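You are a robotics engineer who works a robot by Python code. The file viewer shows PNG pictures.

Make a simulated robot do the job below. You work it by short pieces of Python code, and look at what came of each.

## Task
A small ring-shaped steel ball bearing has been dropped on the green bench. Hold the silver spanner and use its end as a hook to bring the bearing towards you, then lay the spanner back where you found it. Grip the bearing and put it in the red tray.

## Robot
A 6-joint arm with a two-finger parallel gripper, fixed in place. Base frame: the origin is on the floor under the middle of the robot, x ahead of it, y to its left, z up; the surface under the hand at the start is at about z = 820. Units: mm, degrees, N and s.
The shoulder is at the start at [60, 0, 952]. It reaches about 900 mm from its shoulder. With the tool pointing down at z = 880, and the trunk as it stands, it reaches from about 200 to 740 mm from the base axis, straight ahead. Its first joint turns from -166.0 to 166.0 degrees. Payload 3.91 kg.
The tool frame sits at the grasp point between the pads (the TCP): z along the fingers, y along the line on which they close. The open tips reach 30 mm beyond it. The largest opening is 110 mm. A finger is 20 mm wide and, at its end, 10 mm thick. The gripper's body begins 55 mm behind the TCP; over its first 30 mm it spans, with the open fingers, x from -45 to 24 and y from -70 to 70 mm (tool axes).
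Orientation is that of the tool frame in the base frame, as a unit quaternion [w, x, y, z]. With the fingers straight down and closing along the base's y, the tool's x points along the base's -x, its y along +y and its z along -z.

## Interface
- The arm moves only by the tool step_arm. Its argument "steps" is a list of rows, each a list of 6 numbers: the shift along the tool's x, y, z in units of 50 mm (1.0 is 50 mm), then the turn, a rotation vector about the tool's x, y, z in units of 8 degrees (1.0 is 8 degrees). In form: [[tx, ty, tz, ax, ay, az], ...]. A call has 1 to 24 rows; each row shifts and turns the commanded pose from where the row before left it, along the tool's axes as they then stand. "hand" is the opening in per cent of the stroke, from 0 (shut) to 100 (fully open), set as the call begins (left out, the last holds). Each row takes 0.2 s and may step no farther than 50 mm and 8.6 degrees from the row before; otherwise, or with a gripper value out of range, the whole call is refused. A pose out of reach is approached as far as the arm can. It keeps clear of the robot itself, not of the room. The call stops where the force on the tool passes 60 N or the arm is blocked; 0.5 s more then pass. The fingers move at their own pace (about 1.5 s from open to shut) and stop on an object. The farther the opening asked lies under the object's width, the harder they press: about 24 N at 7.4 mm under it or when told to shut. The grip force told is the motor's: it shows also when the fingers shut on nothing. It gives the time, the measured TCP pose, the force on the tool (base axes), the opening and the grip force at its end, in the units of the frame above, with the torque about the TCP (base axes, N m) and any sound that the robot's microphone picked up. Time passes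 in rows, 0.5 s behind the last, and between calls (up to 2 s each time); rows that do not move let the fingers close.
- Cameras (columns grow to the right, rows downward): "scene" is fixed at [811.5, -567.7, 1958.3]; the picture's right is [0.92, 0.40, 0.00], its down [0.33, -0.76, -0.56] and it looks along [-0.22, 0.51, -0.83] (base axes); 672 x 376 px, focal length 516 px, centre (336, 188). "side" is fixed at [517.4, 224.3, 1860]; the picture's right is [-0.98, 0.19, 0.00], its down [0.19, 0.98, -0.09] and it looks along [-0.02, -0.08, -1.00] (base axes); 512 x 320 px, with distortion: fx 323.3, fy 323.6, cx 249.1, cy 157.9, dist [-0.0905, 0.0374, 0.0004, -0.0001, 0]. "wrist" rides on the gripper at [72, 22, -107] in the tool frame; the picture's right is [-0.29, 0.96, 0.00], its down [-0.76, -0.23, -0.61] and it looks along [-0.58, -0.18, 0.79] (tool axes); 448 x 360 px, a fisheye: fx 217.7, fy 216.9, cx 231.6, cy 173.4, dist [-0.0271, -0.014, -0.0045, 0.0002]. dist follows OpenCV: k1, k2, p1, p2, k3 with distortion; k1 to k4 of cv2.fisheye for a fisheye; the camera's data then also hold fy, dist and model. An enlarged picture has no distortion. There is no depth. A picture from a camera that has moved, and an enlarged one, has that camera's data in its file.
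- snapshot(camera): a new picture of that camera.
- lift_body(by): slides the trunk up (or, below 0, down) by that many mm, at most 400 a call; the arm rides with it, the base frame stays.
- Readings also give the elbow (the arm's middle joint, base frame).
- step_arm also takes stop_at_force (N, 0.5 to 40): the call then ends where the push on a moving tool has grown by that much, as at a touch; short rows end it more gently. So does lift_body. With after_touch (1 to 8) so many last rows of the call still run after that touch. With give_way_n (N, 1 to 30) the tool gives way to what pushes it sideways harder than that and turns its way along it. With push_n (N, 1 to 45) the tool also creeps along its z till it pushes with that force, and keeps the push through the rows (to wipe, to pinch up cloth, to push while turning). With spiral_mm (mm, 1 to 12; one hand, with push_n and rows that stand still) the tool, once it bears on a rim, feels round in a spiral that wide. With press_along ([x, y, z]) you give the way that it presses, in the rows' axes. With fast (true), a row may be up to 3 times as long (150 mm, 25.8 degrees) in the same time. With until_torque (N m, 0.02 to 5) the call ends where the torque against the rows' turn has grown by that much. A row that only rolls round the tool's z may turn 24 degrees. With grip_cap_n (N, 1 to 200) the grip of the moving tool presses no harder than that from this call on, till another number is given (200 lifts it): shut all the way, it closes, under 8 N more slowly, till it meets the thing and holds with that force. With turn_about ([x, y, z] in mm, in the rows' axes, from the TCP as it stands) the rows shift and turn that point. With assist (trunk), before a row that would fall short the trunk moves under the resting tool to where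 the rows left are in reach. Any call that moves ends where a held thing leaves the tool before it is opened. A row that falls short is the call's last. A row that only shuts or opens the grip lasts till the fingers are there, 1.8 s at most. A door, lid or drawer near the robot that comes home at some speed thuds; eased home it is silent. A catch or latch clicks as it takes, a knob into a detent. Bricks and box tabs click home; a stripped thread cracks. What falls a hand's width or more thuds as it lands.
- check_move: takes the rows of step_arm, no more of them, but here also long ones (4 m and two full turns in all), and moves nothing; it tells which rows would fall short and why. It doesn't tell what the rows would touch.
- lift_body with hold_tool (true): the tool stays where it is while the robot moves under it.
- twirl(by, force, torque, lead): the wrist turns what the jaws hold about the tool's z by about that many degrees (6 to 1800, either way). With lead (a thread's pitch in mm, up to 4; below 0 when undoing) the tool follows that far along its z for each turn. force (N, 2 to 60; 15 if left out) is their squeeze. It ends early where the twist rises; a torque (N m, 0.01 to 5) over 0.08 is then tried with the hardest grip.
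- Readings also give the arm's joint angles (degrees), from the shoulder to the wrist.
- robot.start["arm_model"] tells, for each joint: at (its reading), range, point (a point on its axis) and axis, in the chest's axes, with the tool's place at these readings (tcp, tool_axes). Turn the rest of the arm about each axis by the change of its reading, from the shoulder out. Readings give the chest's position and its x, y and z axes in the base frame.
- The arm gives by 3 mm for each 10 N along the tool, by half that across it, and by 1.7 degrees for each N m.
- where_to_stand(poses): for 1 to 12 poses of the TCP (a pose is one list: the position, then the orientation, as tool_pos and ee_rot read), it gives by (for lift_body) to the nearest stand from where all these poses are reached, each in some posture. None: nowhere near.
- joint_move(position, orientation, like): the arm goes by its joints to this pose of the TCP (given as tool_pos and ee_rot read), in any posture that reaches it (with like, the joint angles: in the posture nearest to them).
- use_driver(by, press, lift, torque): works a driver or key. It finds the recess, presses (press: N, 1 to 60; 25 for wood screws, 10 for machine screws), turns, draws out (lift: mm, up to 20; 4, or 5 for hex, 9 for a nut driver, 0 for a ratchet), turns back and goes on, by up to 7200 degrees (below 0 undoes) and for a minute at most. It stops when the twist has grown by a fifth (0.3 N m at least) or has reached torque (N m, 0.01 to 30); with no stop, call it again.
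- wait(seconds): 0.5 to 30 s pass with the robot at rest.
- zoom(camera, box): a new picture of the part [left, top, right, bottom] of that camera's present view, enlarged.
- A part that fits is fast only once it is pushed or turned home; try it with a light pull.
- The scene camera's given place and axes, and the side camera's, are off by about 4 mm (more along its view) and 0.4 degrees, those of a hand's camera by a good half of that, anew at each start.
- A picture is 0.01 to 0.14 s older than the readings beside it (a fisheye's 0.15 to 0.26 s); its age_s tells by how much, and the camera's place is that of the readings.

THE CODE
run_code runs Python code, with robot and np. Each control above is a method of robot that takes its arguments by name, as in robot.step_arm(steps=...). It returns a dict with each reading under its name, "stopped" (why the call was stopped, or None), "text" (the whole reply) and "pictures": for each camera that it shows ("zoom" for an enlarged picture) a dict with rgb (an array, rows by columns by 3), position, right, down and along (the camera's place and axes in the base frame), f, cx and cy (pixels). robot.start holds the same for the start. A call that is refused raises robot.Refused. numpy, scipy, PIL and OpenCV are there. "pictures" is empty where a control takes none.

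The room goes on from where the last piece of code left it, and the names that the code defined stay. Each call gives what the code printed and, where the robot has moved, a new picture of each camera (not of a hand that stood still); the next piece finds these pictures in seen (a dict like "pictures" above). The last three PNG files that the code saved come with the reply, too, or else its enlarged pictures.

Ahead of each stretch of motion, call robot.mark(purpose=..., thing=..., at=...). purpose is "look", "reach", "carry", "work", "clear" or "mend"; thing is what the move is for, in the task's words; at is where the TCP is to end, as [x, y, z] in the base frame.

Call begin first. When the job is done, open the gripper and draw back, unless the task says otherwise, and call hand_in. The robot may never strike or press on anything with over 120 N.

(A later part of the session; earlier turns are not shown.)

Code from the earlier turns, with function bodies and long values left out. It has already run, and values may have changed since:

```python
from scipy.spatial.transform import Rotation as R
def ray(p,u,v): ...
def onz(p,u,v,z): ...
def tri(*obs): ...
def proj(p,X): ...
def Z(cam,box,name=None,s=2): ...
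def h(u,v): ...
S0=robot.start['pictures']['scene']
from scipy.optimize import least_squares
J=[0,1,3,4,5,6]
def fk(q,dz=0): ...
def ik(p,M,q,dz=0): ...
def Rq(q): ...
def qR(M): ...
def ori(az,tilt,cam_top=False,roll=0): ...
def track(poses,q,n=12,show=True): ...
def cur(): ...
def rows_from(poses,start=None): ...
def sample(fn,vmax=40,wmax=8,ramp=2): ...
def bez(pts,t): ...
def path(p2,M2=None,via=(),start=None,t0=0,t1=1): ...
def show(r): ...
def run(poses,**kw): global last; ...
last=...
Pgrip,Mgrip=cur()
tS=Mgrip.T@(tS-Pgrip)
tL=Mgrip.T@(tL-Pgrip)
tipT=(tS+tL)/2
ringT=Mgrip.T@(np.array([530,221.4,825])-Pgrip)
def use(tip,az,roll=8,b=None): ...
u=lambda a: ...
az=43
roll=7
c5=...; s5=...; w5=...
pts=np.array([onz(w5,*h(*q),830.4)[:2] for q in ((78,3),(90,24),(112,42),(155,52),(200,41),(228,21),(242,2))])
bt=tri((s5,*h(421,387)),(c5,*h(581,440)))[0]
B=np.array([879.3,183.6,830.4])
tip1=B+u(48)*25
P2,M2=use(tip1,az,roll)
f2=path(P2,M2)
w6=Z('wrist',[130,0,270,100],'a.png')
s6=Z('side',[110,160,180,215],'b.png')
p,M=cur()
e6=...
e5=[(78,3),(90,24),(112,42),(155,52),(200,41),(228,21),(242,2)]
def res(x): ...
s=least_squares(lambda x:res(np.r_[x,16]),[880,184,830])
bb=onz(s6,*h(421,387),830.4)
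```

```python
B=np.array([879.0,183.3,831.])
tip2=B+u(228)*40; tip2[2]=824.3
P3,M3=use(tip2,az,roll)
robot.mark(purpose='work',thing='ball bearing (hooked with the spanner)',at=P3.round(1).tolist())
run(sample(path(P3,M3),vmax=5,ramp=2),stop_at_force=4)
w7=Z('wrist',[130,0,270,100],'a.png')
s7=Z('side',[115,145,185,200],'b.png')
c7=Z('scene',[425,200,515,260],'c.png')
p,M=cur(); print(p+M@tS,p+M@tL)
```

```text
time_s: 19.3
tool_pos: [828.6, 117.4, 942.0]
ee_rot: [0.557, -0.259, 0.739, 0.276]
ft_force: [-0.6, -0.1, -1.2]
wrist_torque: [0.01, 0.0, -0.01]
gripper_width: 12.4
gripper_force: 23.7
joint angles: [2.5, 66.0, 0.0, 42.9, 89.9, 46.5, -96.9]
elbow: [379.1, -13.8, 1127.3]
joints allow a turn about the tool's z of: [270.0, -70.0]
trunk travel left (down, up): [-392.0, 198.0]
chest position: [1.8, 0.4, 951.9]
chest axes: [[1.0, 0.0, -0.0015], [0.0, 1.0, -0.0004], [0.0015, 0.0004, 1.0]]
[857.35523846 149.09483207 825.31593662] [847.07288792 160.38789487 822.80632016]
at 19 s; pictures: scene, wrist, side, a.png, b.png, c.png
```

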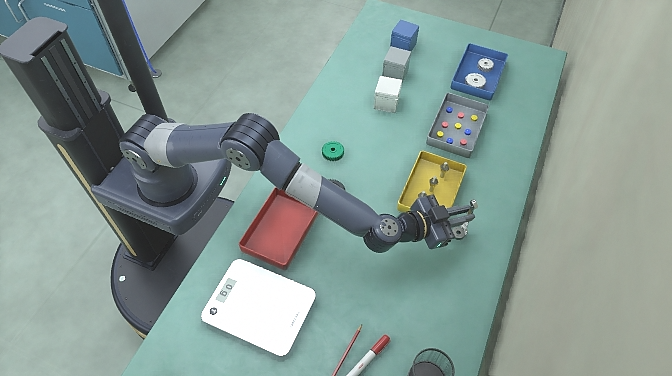

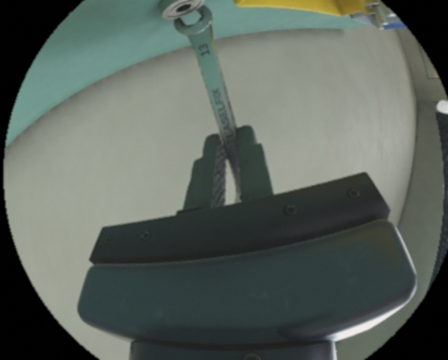

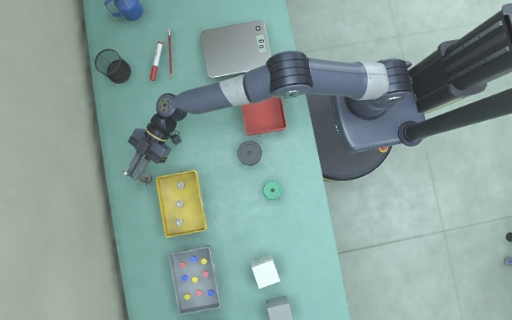

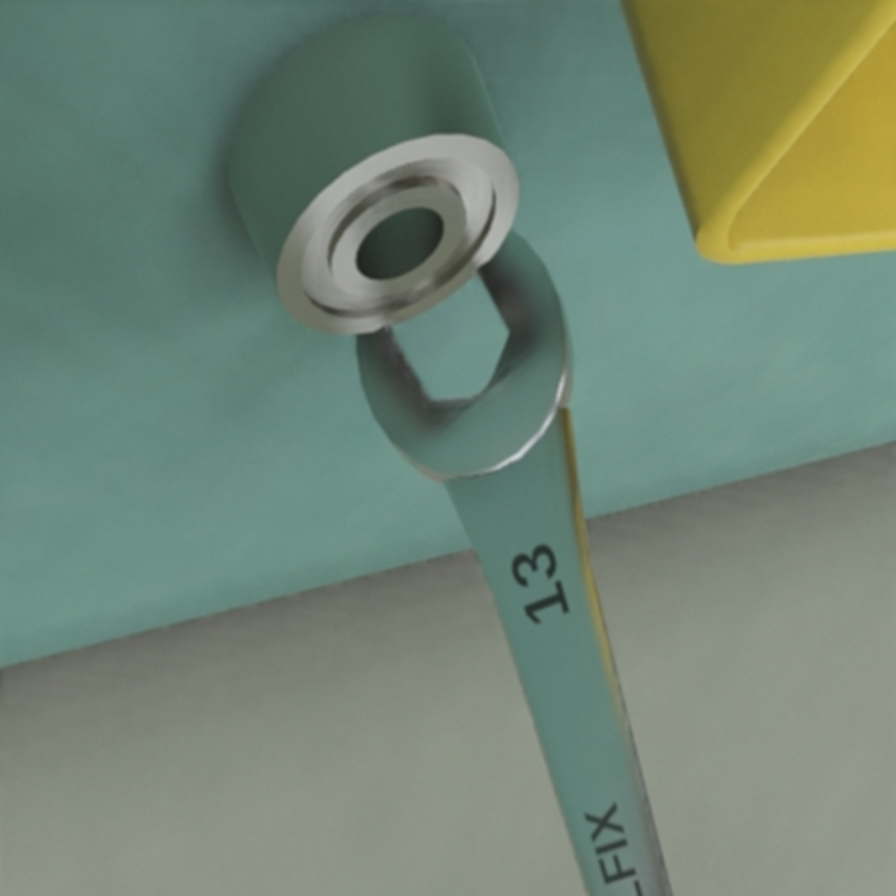

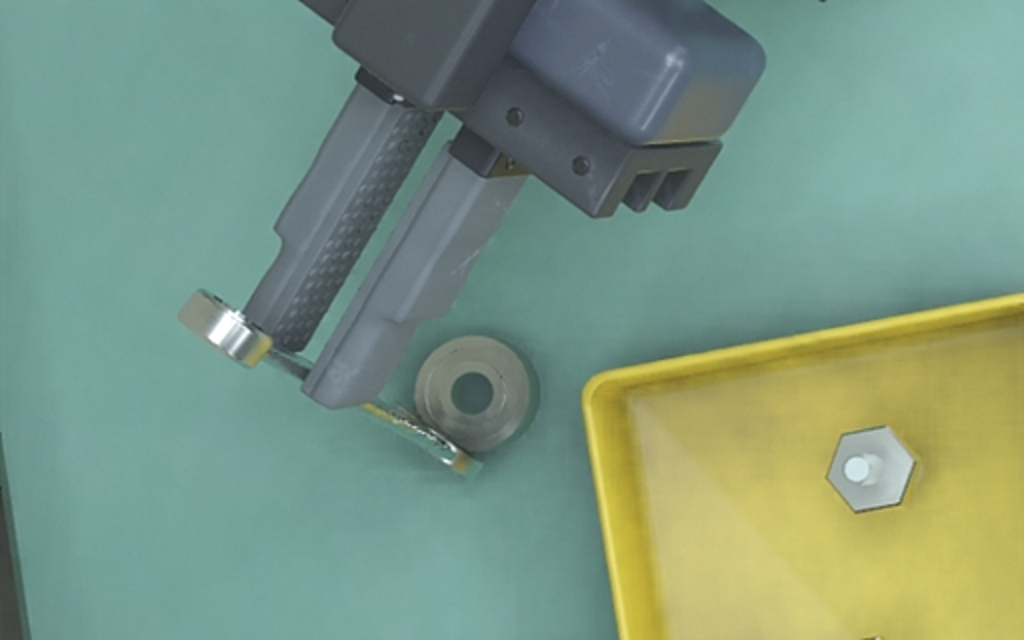

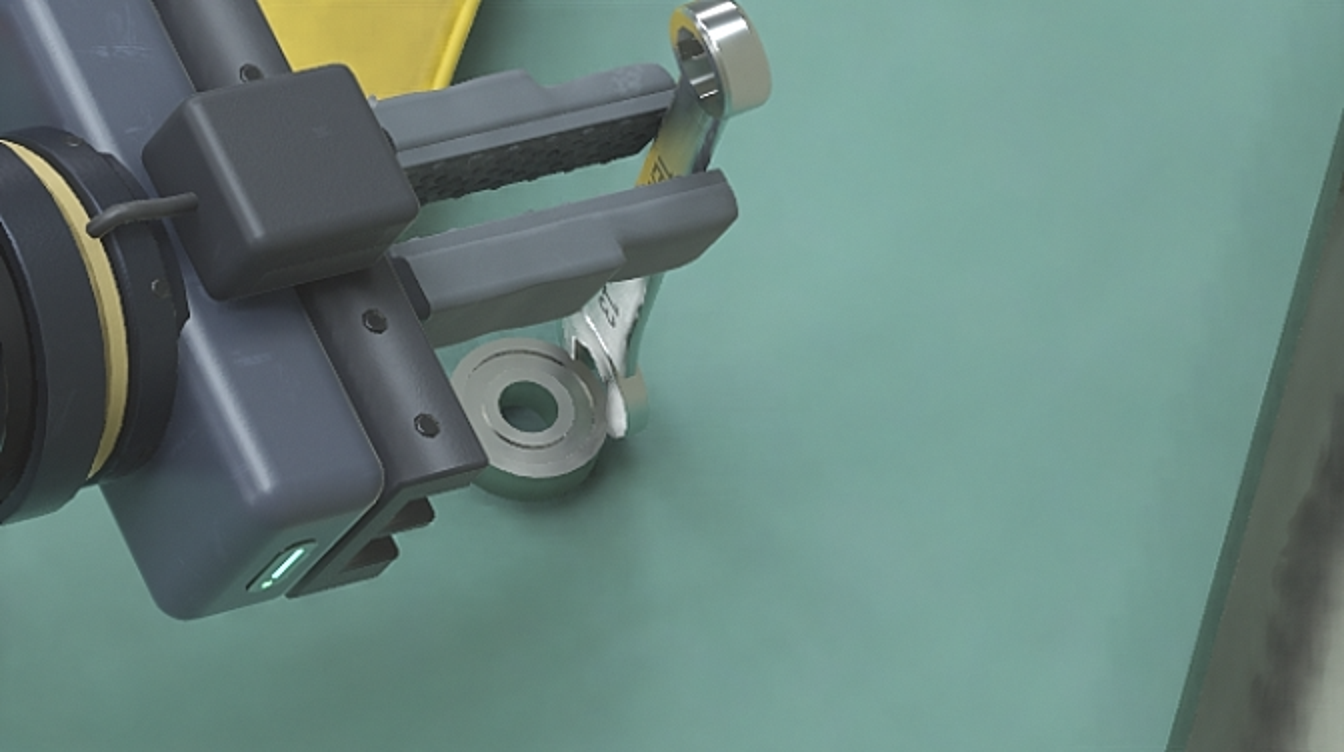

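```python
p,M=cur(); t_now=p+M@tipT
print('bearing now',onz(w7,*h(400,244),832))
Ltot=250; ss=np.linspace(0,Ltot,251)
hd=228-20*np.clip((ss-50)/(Ltot-70),0,1)
xy=t_now+np.cumsum([u(a) for a in hd],axis=0)-u(hd[0])
def drag(t):
    s=t*Ltot
    tp=np.array([np.interp(s,ss,xy[:,0]),np.interp(s,ss,xy[:,1]),t_now[2]+(824.3-t_now[2])*min(1,t*8)])
    return use(tp,np.interp(s,ss,hd)-185,roll)
poses=sample(drag,vmax=11.4,ramp=2)
if len(poses)>24: poses=sample(drag,vmax=11.8,ramp=2)
print(len(poses),xy[-1],poses[-1][0]+poses[-1][1]@[72,22,-107])
print('corner gap',np.min(np.linalg.norm(xy[:,:2]-[803,146],axis=1))-16)
track([cur(),poses[8],poses[16],poses[-1]],np.array(last['joint angles'])[J])
ck=robot.check_move(steps=rows_from(poses))['text']; print(ck)
if 'every row' in ck:
    robot.mark(purpose='work',thing='ball bearing (hooked with the spanner)',at=poses[-1][0].round(1).tolist())
    run(poses)
    w8=Z('wrist',[130,0,270,100],'a.png')
    p,M=cur(); print(p+M@tS,p+M@tL)
    c=proj(robot.start['pictures']['side'],p+M@tipT); s8=Z('side',[c[0]-35,c[1]-30,c[0]+35,c[1]+25],'b.png')
    c=proj(S0,p+M@tipT); c8=Z('scene',[c[0]-45,c[1]-30,c[0]+45,c[1]+30],'c.png')
```

```text
bearing now [840.58700044 142.11859951 832.        ]
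24 [659.86881049  -1.92573611 824.06112839] [503.19924838 -52.80039789 898.90206833]
corner gap 14.72702593673257
   [763.  52. 942.] rot 5 q [   8.   55.   65.  100.   48. -113.] min [  45.   91.   46. -113.] max [ 65. 100.  48. -99.] err 0.0
   [686.   2. 942.] rot 10 q [  12.   45.   87.  115.   47. -129.] min [  67.  102.   47. -129.] max [  87.  115.   48. -114.] err 0.0
   [624. -29. 942.] rot 5 q [  17.   38.  101.  121.   50. -137.] min [  88.  115.   47. -137.] max [ 101.  121.   50. -130.] err 0.0
every row is in reach
time_s: 24.8
tool_pos: [623.6, -30.3, 942.7]
ee_rot: [0.6, -0.125, 0.771, 0.174]
ft_force: [-0.3, -0.7, -1.1]
wrist_torque: [0.0, 0.03, 0.02]
gripper_width: 12.4
gripper_force: 23.6
joint angles: [16.8, 37.5, 0.0, 100.6, 121.0, 49.8, -137.2]
elbow: [247.9, -58.4, 1258.9]
joints allow a turn about the tool's z of: [310.0, -30.0]
trunk travel left (down, up): [-392.0, 198.0]
chest position: [1.3, 0.5, 952.8]
chest axes: [[1.0, 0.0, -0.0008], [0.0, 1.0, -0.0002], [0.0008, 0.0002, 1.0]]
[662.39746285 -10.31245266 826.3305384 ] [656.68340029   3.84862559 823.80635003]
at 25 s; pictures: scene, wrist, side, a.png, b.png, c.png
```

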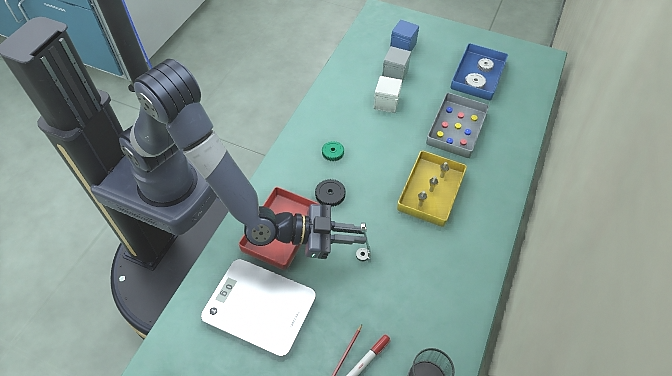

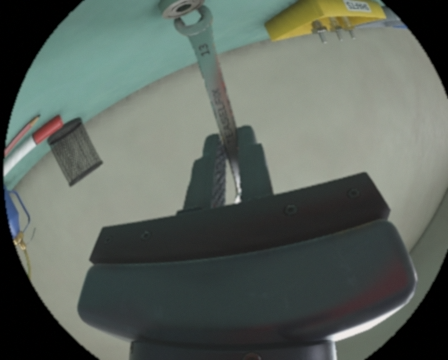

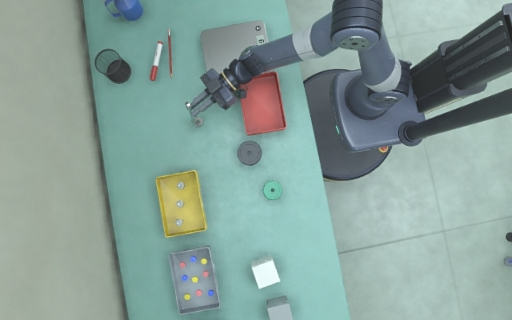

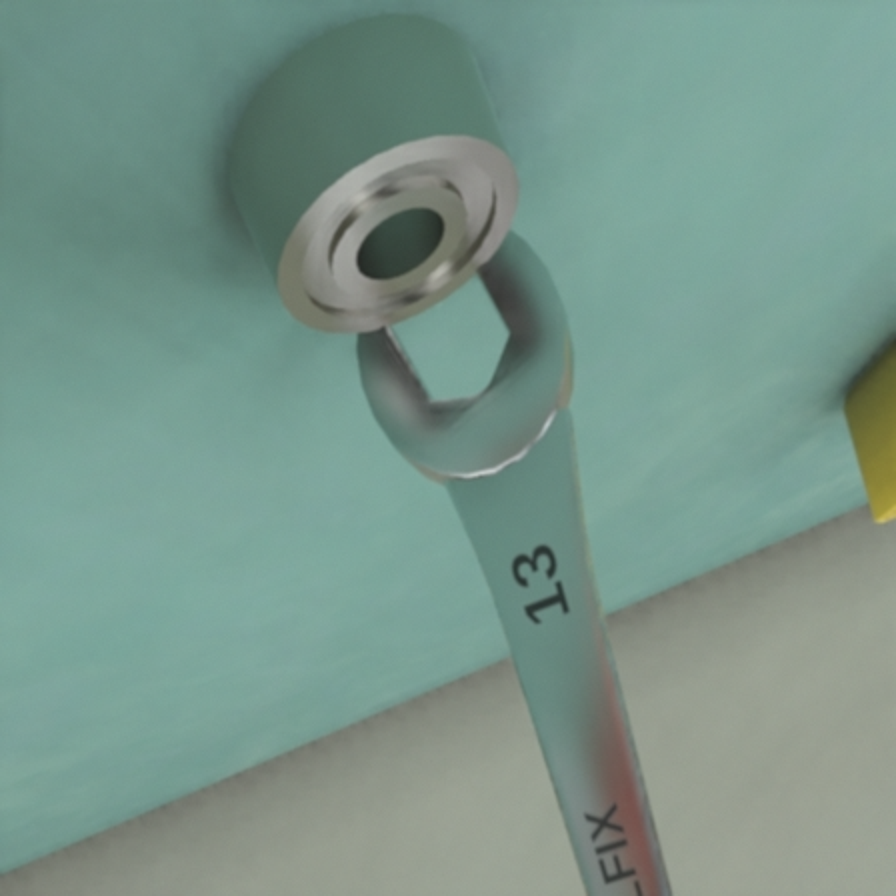

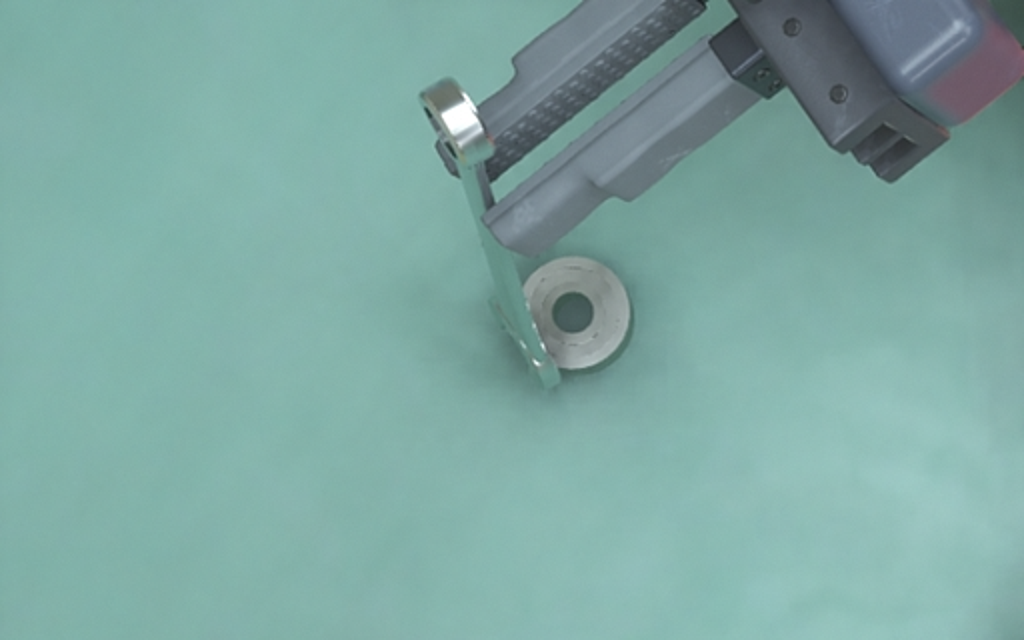

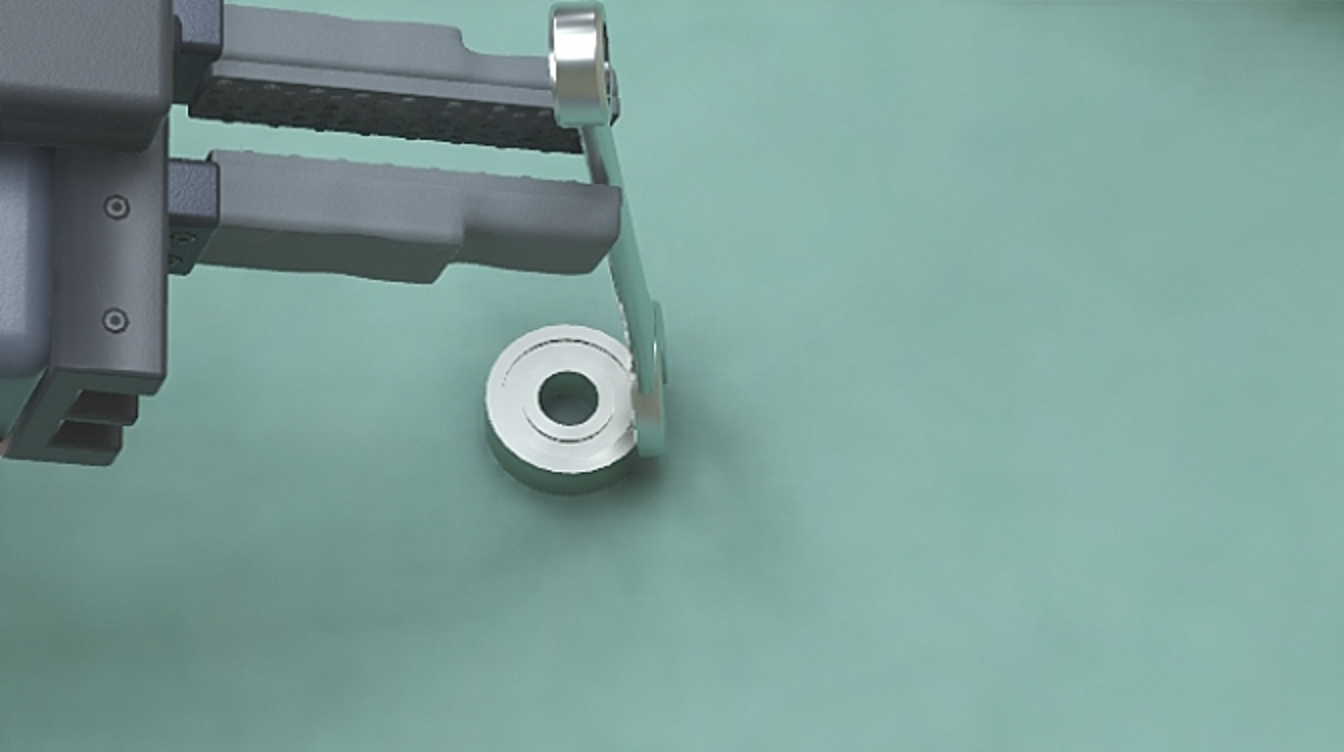

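```python
print(onz(w8,*h(400,244),832),onz(s8,*h(573,312),830.4),tri((s8,*h(573,312)),(c8,*h(568,398))))
p,M=cur()
Pa=Pgrip+[0,0,10]
def report(poses):
    q=np.array(last['joint angles'])[J]
    for p,M in poses:
        q,e=ik(p,M,q); print(p.round(),(p+M@tipT).round(),(p+M@[72,22,-107]).round(),q.round(),round(e,1))
    print(len(poses))
fn=path(Pa,Mgrip,via=[p+[14,6,90],Pa+[40,-60,150],Pa+[0,0,90]],t0=.07,t1=.9)
poses=sample(fn,vmax=35,wmax=8.2)
report(poses)
```

```text
[645.63506693  -8.921377   832.        ] [641.0513365  -10.36247651 830.4       ] (array([641.7, -13.2, 819.1]), [0.8, 0.8])
[625. -28. 954.] [661.  -1. 836.] [504. -52. 910.] [  16.   36.  100.  120.   49. -136.] 0.0
[625. -20. 969.] [659.   9. 850.] [502. -40. 928.] [  15.   34.  101.  120.   45. -132.] 0.0
[624.  -7. 979.] [649.  26. 860.] [497. -15. 950.] [  11.   30.  101.  121.   37. -123.] 0.0
[621.   8. 988.] [638.  47. 869.] [491.  13. 970.] [   8.   27.  101.  120.   28. -113.] 0.0
[617.  27. 994.] [626.  72. 876.] [487.  43. 988.] [   3.   24.  101.  116.   19. -100.] 0.0
[612.  47. 997.] [614.  99. 882.] [ 484.   74. 1005.] [ -1.  22. 100. 100.  11. -76.] 0.0
[606.  69. 999.] [602. 128. 887.] [ 482.  105. 1021.] [ -5.  21.  98.  46.   7. -13.] 0.0
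[599.  91. 998.] [591. 157. 891.] [ 482.  135. 1034.] [-10.  21.  96.   2.  12.  39.] 0.0
[593. 113. 996.] [580. 187. 894.] [ 483.  164. 1045.] [-13.  21.  94.  -9.  19.  59.] 0.0
[586. 135. 992.] [570. 216. 897.] [ 485.  191. 1054.] [-16.  22.  91. -12.  26.  69.] 0.0
[579. 156. 986.] [561. 244. 898.] [ 489.  216. 1061.] [-19.  23.  88. -11.  32.  77.] 0.0
[572. 175. 979.] [554. 270. 898.] [ 495.  237. 1066.] [-21.  25.  85.  -9.  38.  83.] 0.0
[565. 193. 971.] [548. 294. 897.] [ 502.  255. 1068.] [-23.  27.  82.  -6.  43.  89.] 0.0
[559. 209. 961.] [543. 316. 895.] [ 510.  269. 1067.] [-24.  29.  80.  -2.  47.  93.] 0.0
[553. 223. 950.] [541. 335. 892.] [ 519.  280. 1063.] [-24.  31.  78.   2.  51.  97.] 0.0
[548. 235. 938.] [540. 350. 888.] [ 529.  287. 1057.] [-24.  33.  76.   6.  53. 101.] 0.0
[543. 245. 925.] [541. 363. 883.] [ 540.  290. 1048.] [-24.  35.  75.  11.  55. 104.] 0.0
[540. 252. 911.] [543. 373. 876.] [ 551.  289. 1036.] [-23.  38.  74.  16.  57. 107.] 0.0
[537. 257. 896.] [547. 379. 867.] [ 563.  285. 1021.] [-22.  40.  74.  21.  58. 109.] 0.0
[535. 260. 873.] [545. 383. 845.] [561. 289. 999.] [-22.  42.  75.  22.  55. 108.] 0.0
[535. 261. 862.] [545. 383. 834.] [561. 289. 987.] [-22.  43.  76.  22.  54. 107.] 0.0
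21
at 25 s; pictures: none, as the robot has not moved
```

```python
def bulge(fn,rv,t0,t1):
    def g(t):
        p,M=fn(t); s=np.clip((t-t0)/(t1-t0),0,1)
        return p,R.from_rotvec(np.radians(rv)*np.sin(np.pi*s)).as_matrix()@M
    return g
base=path(Pa,Mgrip,via=[p+[14,6,90],Pa+[60,-70,150],Pa+[0,0,90]],t0=.06,t1=.92)
fn=bulge(base,np.array([12,0,14.]),.06,.92)
poses=sample(fn,vmax=35,wmax=8.2)
report(poses)
print(robot.check_move(steps=rows_from(poses))['text'])
```

```text
[625. -28. 954.] [661.  -1. 836.] [504. -52. 910.] [  16.   36.  100.  120.   49. -136.] 0.0
[626. -21. 968.] [658.  10. 850.] [503. -41. 928.] [  15.   34.  100.  119.   46. -129.] 0.0
[625.  -9. 979.] [647.  33. 862.] [498. -21. 950.] [  13.   31.  100.  115.   41. -117.] 0.0
[624.   7. 988.] [634.  59. 873.] [494.   1. 971.] [  11.   29.   99.  109.   36. -102.] 0.0
[620.  26. 994.] [621.  87. 883.] [490.  25. 992.] [  8.  27.  98. 102.  32. -86.] 0.0
[616.  47. 997.] [606. 116. 892.] [ 486.   51. 1010.] [  5.  25.  97.  91.  29. -67.] 0.0
[611.  70. 999.] [592. 146. 900.] [ 483.   77. 1027.] [  2.  24.  96.  78.  27. -46.] 0.0
[604.  93. 998.] [577. 176. 907.] [ 482.  104. 1042.] [ -1.  23.  94.  64.  26. -24.] 0.0
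[598. 117. 995.] [564. 206. 912.] [ 482.  131. 1055.] [-5. 23. 92. 51. 28. -3.] 0.0
[590. 140. 990.] [552. 234. 915.] [ 484.  157. 1064.] [-8. 24. 90. 39. 30. 16.] 0.0
[583. 161. 984.] [542. 260. 917.] [ 487.  182. 1070.] [-11.  25.  88.  31.  34.  33.] 0.0
[575. 181. 976.] [534. 284. 916.] [ 493.  206. 1074.] [-14.  26.  85.  25.  38.  46.] 0.0
[568. 198. 966.] [529. 306. 914.] [ 499.  228. 1074.] [-16.  28.  83.  21.  42.  58.] 0.0
[561. 214. 956.] [526. 325. 909.] [ 508.  246. 1071.] [-18.  30.  81.  19.  46.  69.] 0.0
[555. 227. 945.] [526. 342. 904.] [ 517.  262. 1065.] [-20.  32.  79.  18.  49.  78.] 0.0
[549. 238. 933.] [528. 356. 896.] [ 527.  274. 1057.] [-21.  34.  77.  17.  52.  86.] 0.0
[544. 246. 920.] [532. 367. 887.] [ 538.  282. 1046.] [-22.  36.  76.  18.  54.  94.] 0.0
[540. 253. 907.] [538. 375. 876.] [ 549.  286. 1033.] [-22.  38.  75.  19.  56. 101.] 0.0
[537. 257. 893.] [546. 380. 864.] [ 561.  286. 1018.] [-22.  40.  74.  21.  57. 107.] 0.0
[535. 260. 874.] [546. 383. 845.] [561. 288. 999.] [-22.  42.  75.  22.  55. 108.] 0.0
[535. 261. 862.] [545. 383. 834.] [561. 289. 987.] [-22.  43.  76.  22.  54. 107.] 0.0
21
every row is in reach
at 25 s; pictures: scene, wrist, side
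```

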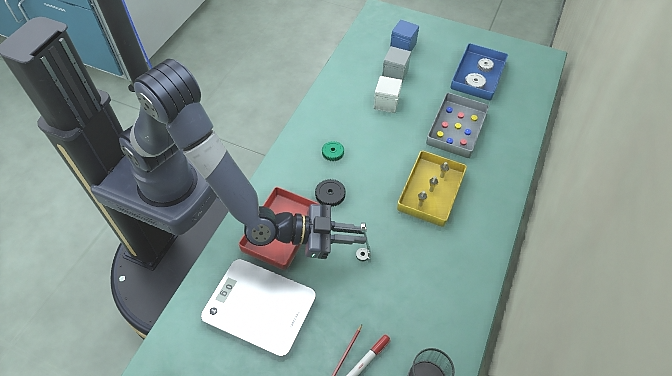

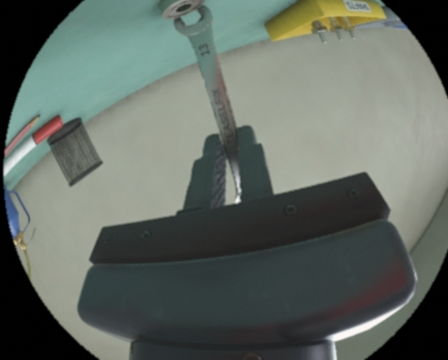

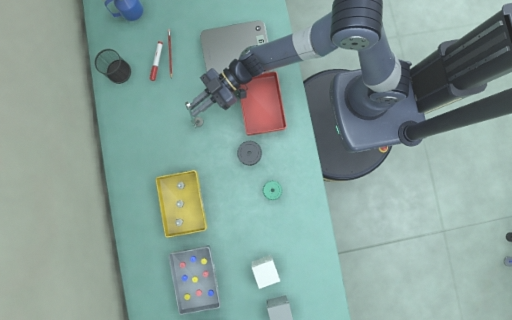

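```python
poses=sample(fn,vmax=32,wmax=7.4); print(len(poses))
if len(poses)>24: poses=sample(fn,vmax=35,wmax=7.8)
robot.mark(purpose='carry',thing='silver spanner',at=Pgrip.round(1).tolist())
run(poses)
w9=Z('wrist',[130,0,330,200],'a.png')
```

```text
23
time_s: 29.8
tool_pos: [534.0, 261.8, 861.7]
ee_rot: [-0.117, 0.736, 0.654, 0.13]
ft_force: [0.3, 0.0, -1.4]
wrist_torque: [-0.01, -0.01, -0.04]
gripper_width: 12.3
gripper_force: 24.3
joint angles: [-22.3, 42.2, 0.0, 76.1, 21.9, 53.7, 107.2]
elbow: [265.6, 85.9, 1241.1]
joints allow a turn about the tool's z of: [60.0, -280.0]
trunk travel left (down, up): [-392.0, 198.0]
chest position: [1.1, 0.4, 950.4]
chest axes: [[1.0, 0.0, -0.0009], [0.0, 1.0, -0.001], [0.0009, 0.001, 1.0]]
at 30 s; pictures: scene, wrist, side, a.png
```

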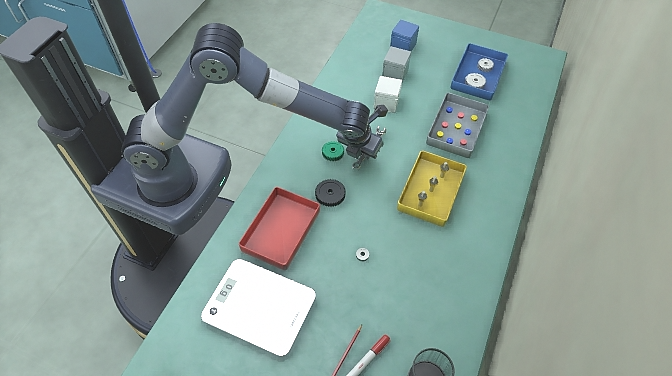

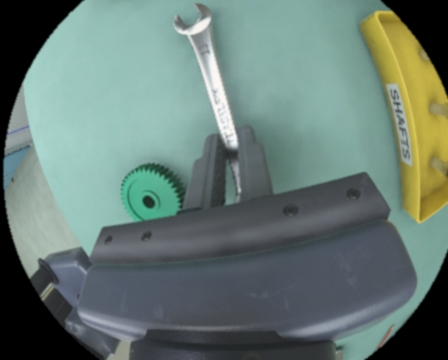

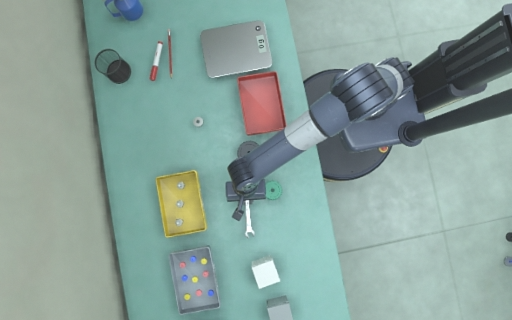

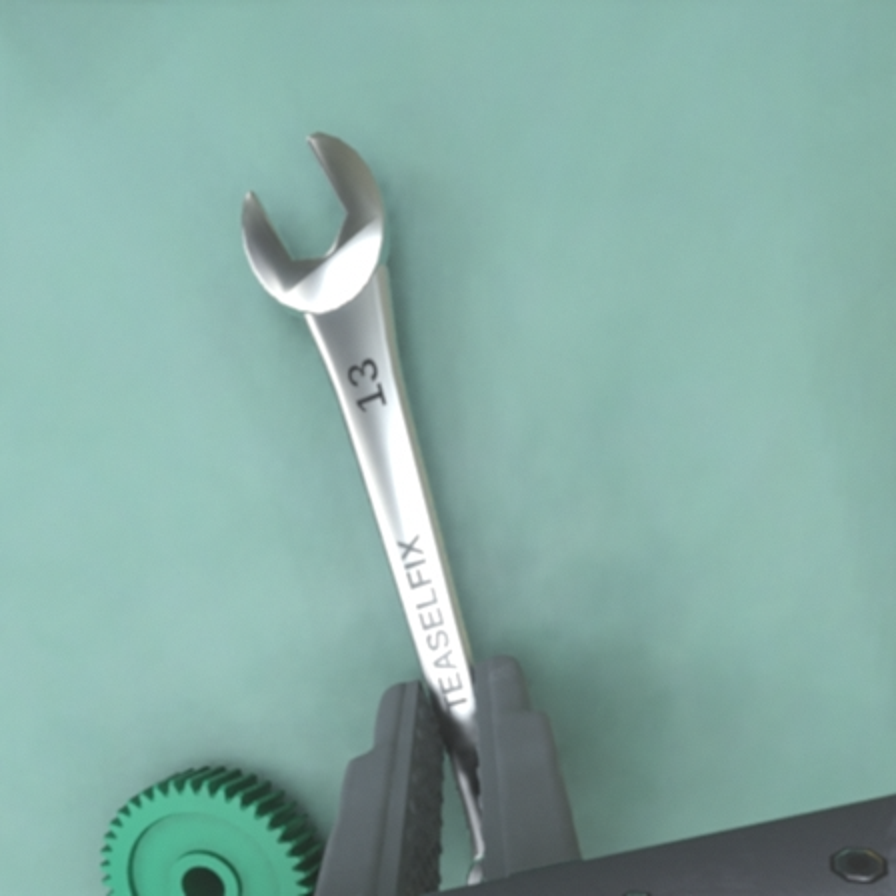

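```python
f2=path(Pgrip+[.6,0,0],Mgrip)
run([f2(t) for t in (.35,.65,.87,1)],stop_at_force=3)
p,M=cur()
if abs(p[2]-Pgrip[2])<1.2:
    robot.mark(purpose='clear',thing='silver spanner',at=(p+[0,0,40]).round(1).tolist())
    run([(p,M)],hand=48)
    w10=Z('wrist',[130,0,330,200],'a.png')
s10=Z('side',[170,95,230,145],'b.png')
r10=Z('side',[220,62,305,142],'c.png')
```

```text
time_s: 30.8
tool_pos: [537.2, 261.7, 852.0]
ee_rot: [-0.117, 0.737, 0.654, 0.128]
ft_force: [-0.5, 0.2, -1.6]
wrist_torque: [-0.07, 0.01, 0.01]
gripper_width: 12.3
gripper_force: 24.3
joint angles: [-22.1, 43.2, 0.0, 76.2, 22.1, 53.0, 106.7]
elbow: [273.9, 88.1, 1237.5]
joints allow a turn about the tool's z of: [60.0, -280.0]
trunk travel left (down, up): [-392.0, 198.0]
chest position: [1.1, 0.4, 950.4]
chest axes: [[1.0, 0.0, -0.0009], [0.0, 1.0, -0.001], [0.0009, 0.001, 1.0]]
time_s: 31.8
tool_pos: [537.7, 261.0, 853.4]
ee_rot: [-0.117, 0.737, 0.654, 0.128]
ft_force: [0.4, -0.1, 0.4]
mean force: [0.08, -0.16, -0.2]
wrist_torque: [0.01, -0.01, 0.02]
gripper_width: 52.1
gripper_force: 0.0
joint angles: [-22.1, 43.3, 0.0, 76.1, 22.1, 53.0, 106.7]
elbow: [268.2, 87.0, 1235.5]
joints allow a turn about the tool's z of: [60.0, -280.0]
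trunk travel left (down, up): [-392.0, 198.0]
chest position: [1.0, 0.4, 950.4]
chest axes: [[1.0, 0.0, -0.0009], [0.0, 1.0, -0.0009], [0.0009, 0.0009, 1.0]]
at 32 s; pictures: scene, wrist, side, a.png, b.png, c.png
```

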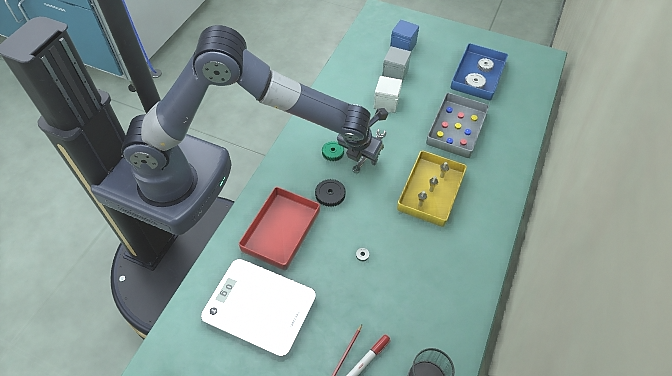

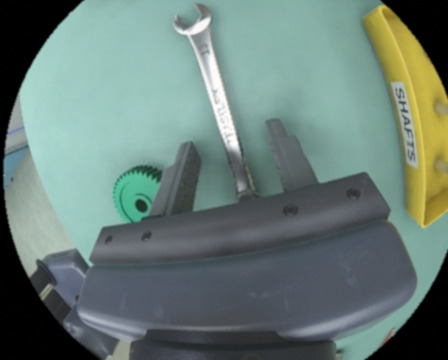

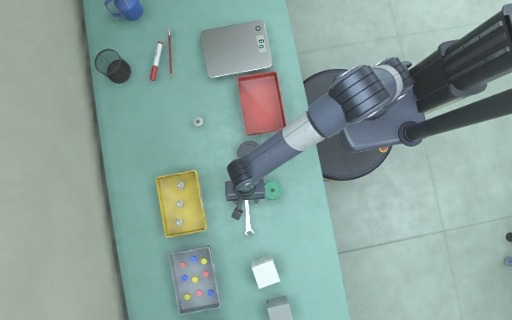

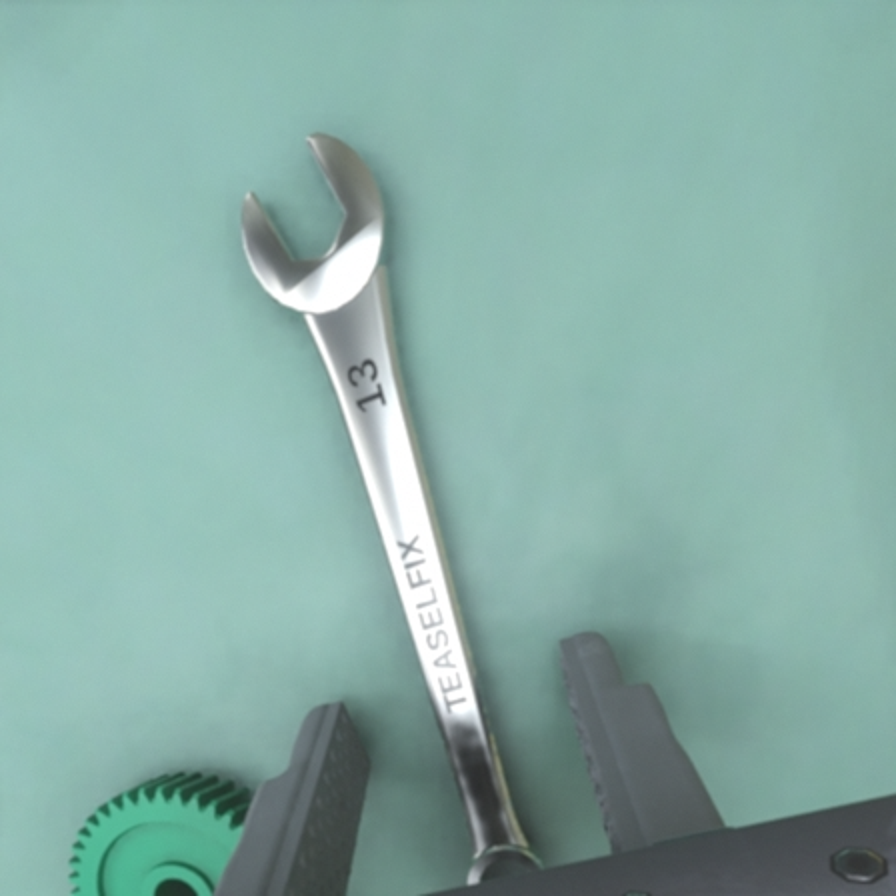

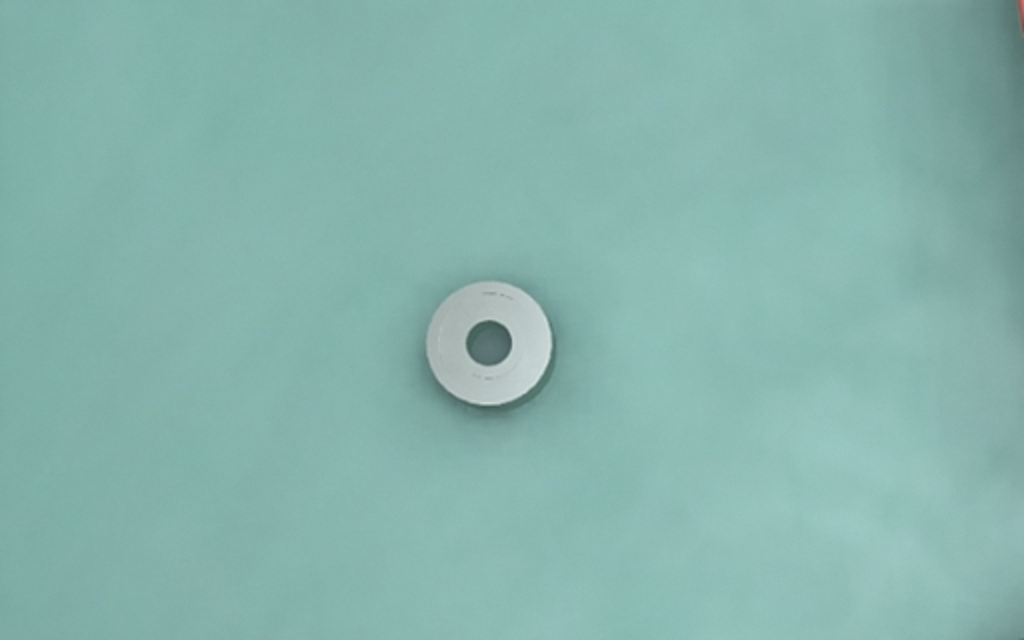

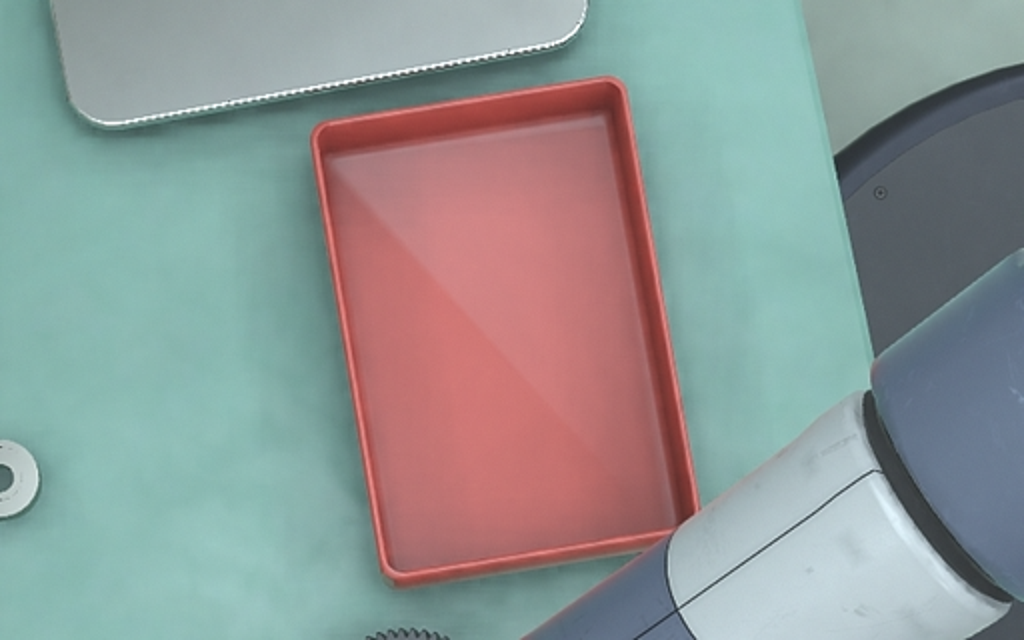

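```python
print(onz(s10,*h(489,343),830.4))
RC=np.mean([onz(r10,*h(*q),853) for q in ((622,76),(385,588))],axis=0); print('tray centre',RC,[onz(r10,*h(*q),853).round() for q in ((622,76),(385,588),(310,124))])
Mb=ori(92,0,True); Pb=np.array([643.5,-9.5,852.6])
p,M=cur()
robot.mark(purpose='reach',thing='ball bearing',at=Pb.tolist())
poses=sample(path(Pb+[0,0,22],Mb,via=[p+[0,0,100],Pb+[0,0,110]],t0=.1,t1=.85),vmax=38)
run(poses)
w11=Z('wrist',[150,70,320,210],'a.png')
```

```text
[641.01662315 -10.10959023 830.4       ]
tray centre [428.67339079 -26.32993899 853.        ] [array([ 362., -120.,  853.]), array([495.,  67., 853.]), array([ 490., -124.,  853.])]
time_s: 34.7
tool_pos: [642.1, -9.5, 872.9]
ee_rot: [0.001, 0.693, 0.721, -0.001]
ft_force: [-1.3, 1.1, -0.7]
wrist_torque: [-0.02, 0.02, -0.05]
gripper_width: 52.1
gripper_force: 0.0
joint angles: [1.0, 51.6, 0.0, 54.6, -0.1, 73.7, 86.9]
elbow: [327.0, -3.1, 1200.5]
joints allow a turn about the tool's z of: [80.0, -260.0]
trunk travel left (down, up): [-392.0, 198.0]
chest position: [1.3, -0.1, 950.4]
chest axes: [[1.0, 0.0, -0.0011], [0.0, 1.0, -0.0004], [0.0011, 0.0004, 1.0]]
at 35 s; pictures: scene, wrist, side, a.png
```

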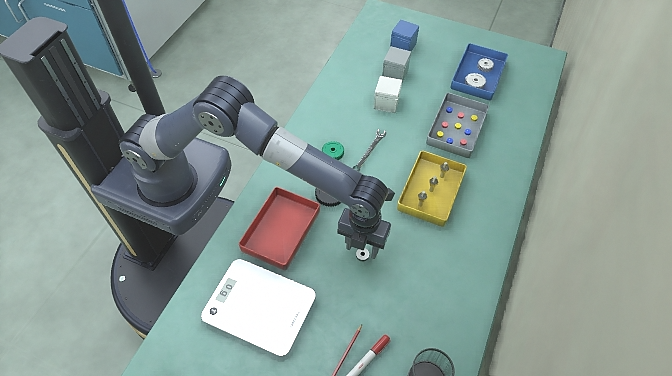

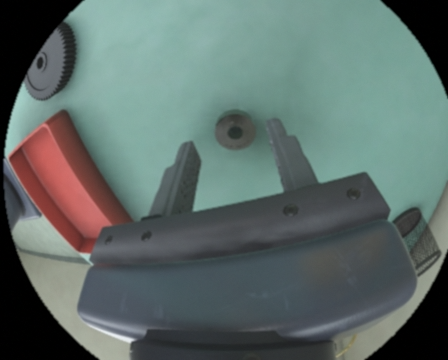

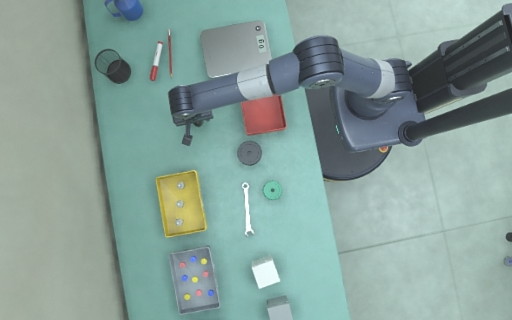

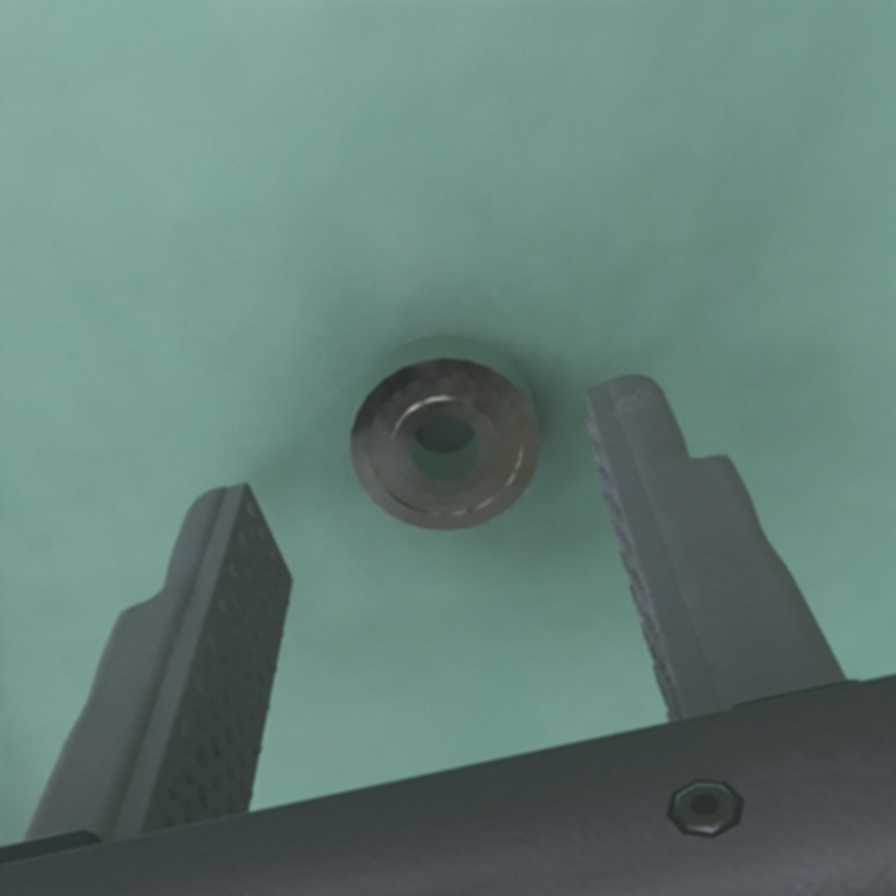

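```python
X=onz(w11,*h(446,446),831); print(X)
Pb=np.array([X[0]-0.8,X[1],852.6])
assert np.linalg.norm(Pb[:2]-[643.5,-9.5])<5
robot.mark(purpose='reach',thing='ball bearing',at=Pb.round(1).tolist())
f2=path(Pb,Mb)
run([f2(t) for t in (.22,.46,.7,.89,1)],stop_at_force=4)
p,M=cur()
if p[2]<855:
    run([(p,M)],hand=0)
Pbg=cur()[0]
w12=Z('wrist',[150,70,320,210],'a.png')
c12=Z('scene',[320,220,405,280],'b.png')
```

```text
[644.40221219  -9.79001255 831.        ]
time_s: 36.1
tool_pos: [643.6, -10.3, 852.7]
ee_rot: [0.001, 0.693, 0.721, -0.001]
ft_force: [-0.3, 0.2, -0.8]
wrist_torque: [-0.01, 0.0, 0.0]
gripper_width: 52.1
gripper_force: 0.1
joint angles: [1.0, 53.3, 0.0, 55.3, -0.1, 71.4, 86.9]
elbow: [333.6, -4.4, 1194.4]
joints allow a turn about the tool's z of: [80.0, -260.0]
trunk travel left (down, up): [-392.0, 198.0]
chest position: [1.3, -0.1, 950.4]
chest axes: [[1.0, 0.0, -0.0012], [0.0, 1.0, -0.0004], [0.0012, 0.0004, 1.0]]
time_s: 36.9
tool_pos: [643.7, -10.4, 852.8]
ee_rot: [-0.001, 0.697, 0.717, -0.002]
ft_force: [0.6, -0.8, 0.3]
mean force: [-0.11, 0.18, -0.1]
wrist_torque: [0.04, -0.02, -0.01]
gripper_width: 28.7
gripper_force: 24.0
joint angles: [1.0, 53.3, 0.0, 55.1, -0.1, 71.7, 87.4]
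elbow: [333.6, -4.4, 1194.4]
joints allow a turn about the tool's z of: [80.0, -260.0]
trunk travel left (down, up): [-392.0, 198.0]
chest position: [1.3, -0.1, 950.4]
chest axes: [[1.0, 0.0, -0.0011], [0.0, 1.0, -0.0004], [0.0011, 0.0004, 1.0]]
at 37 s; pictures: scene, wrist, side, a.png, b.png
```

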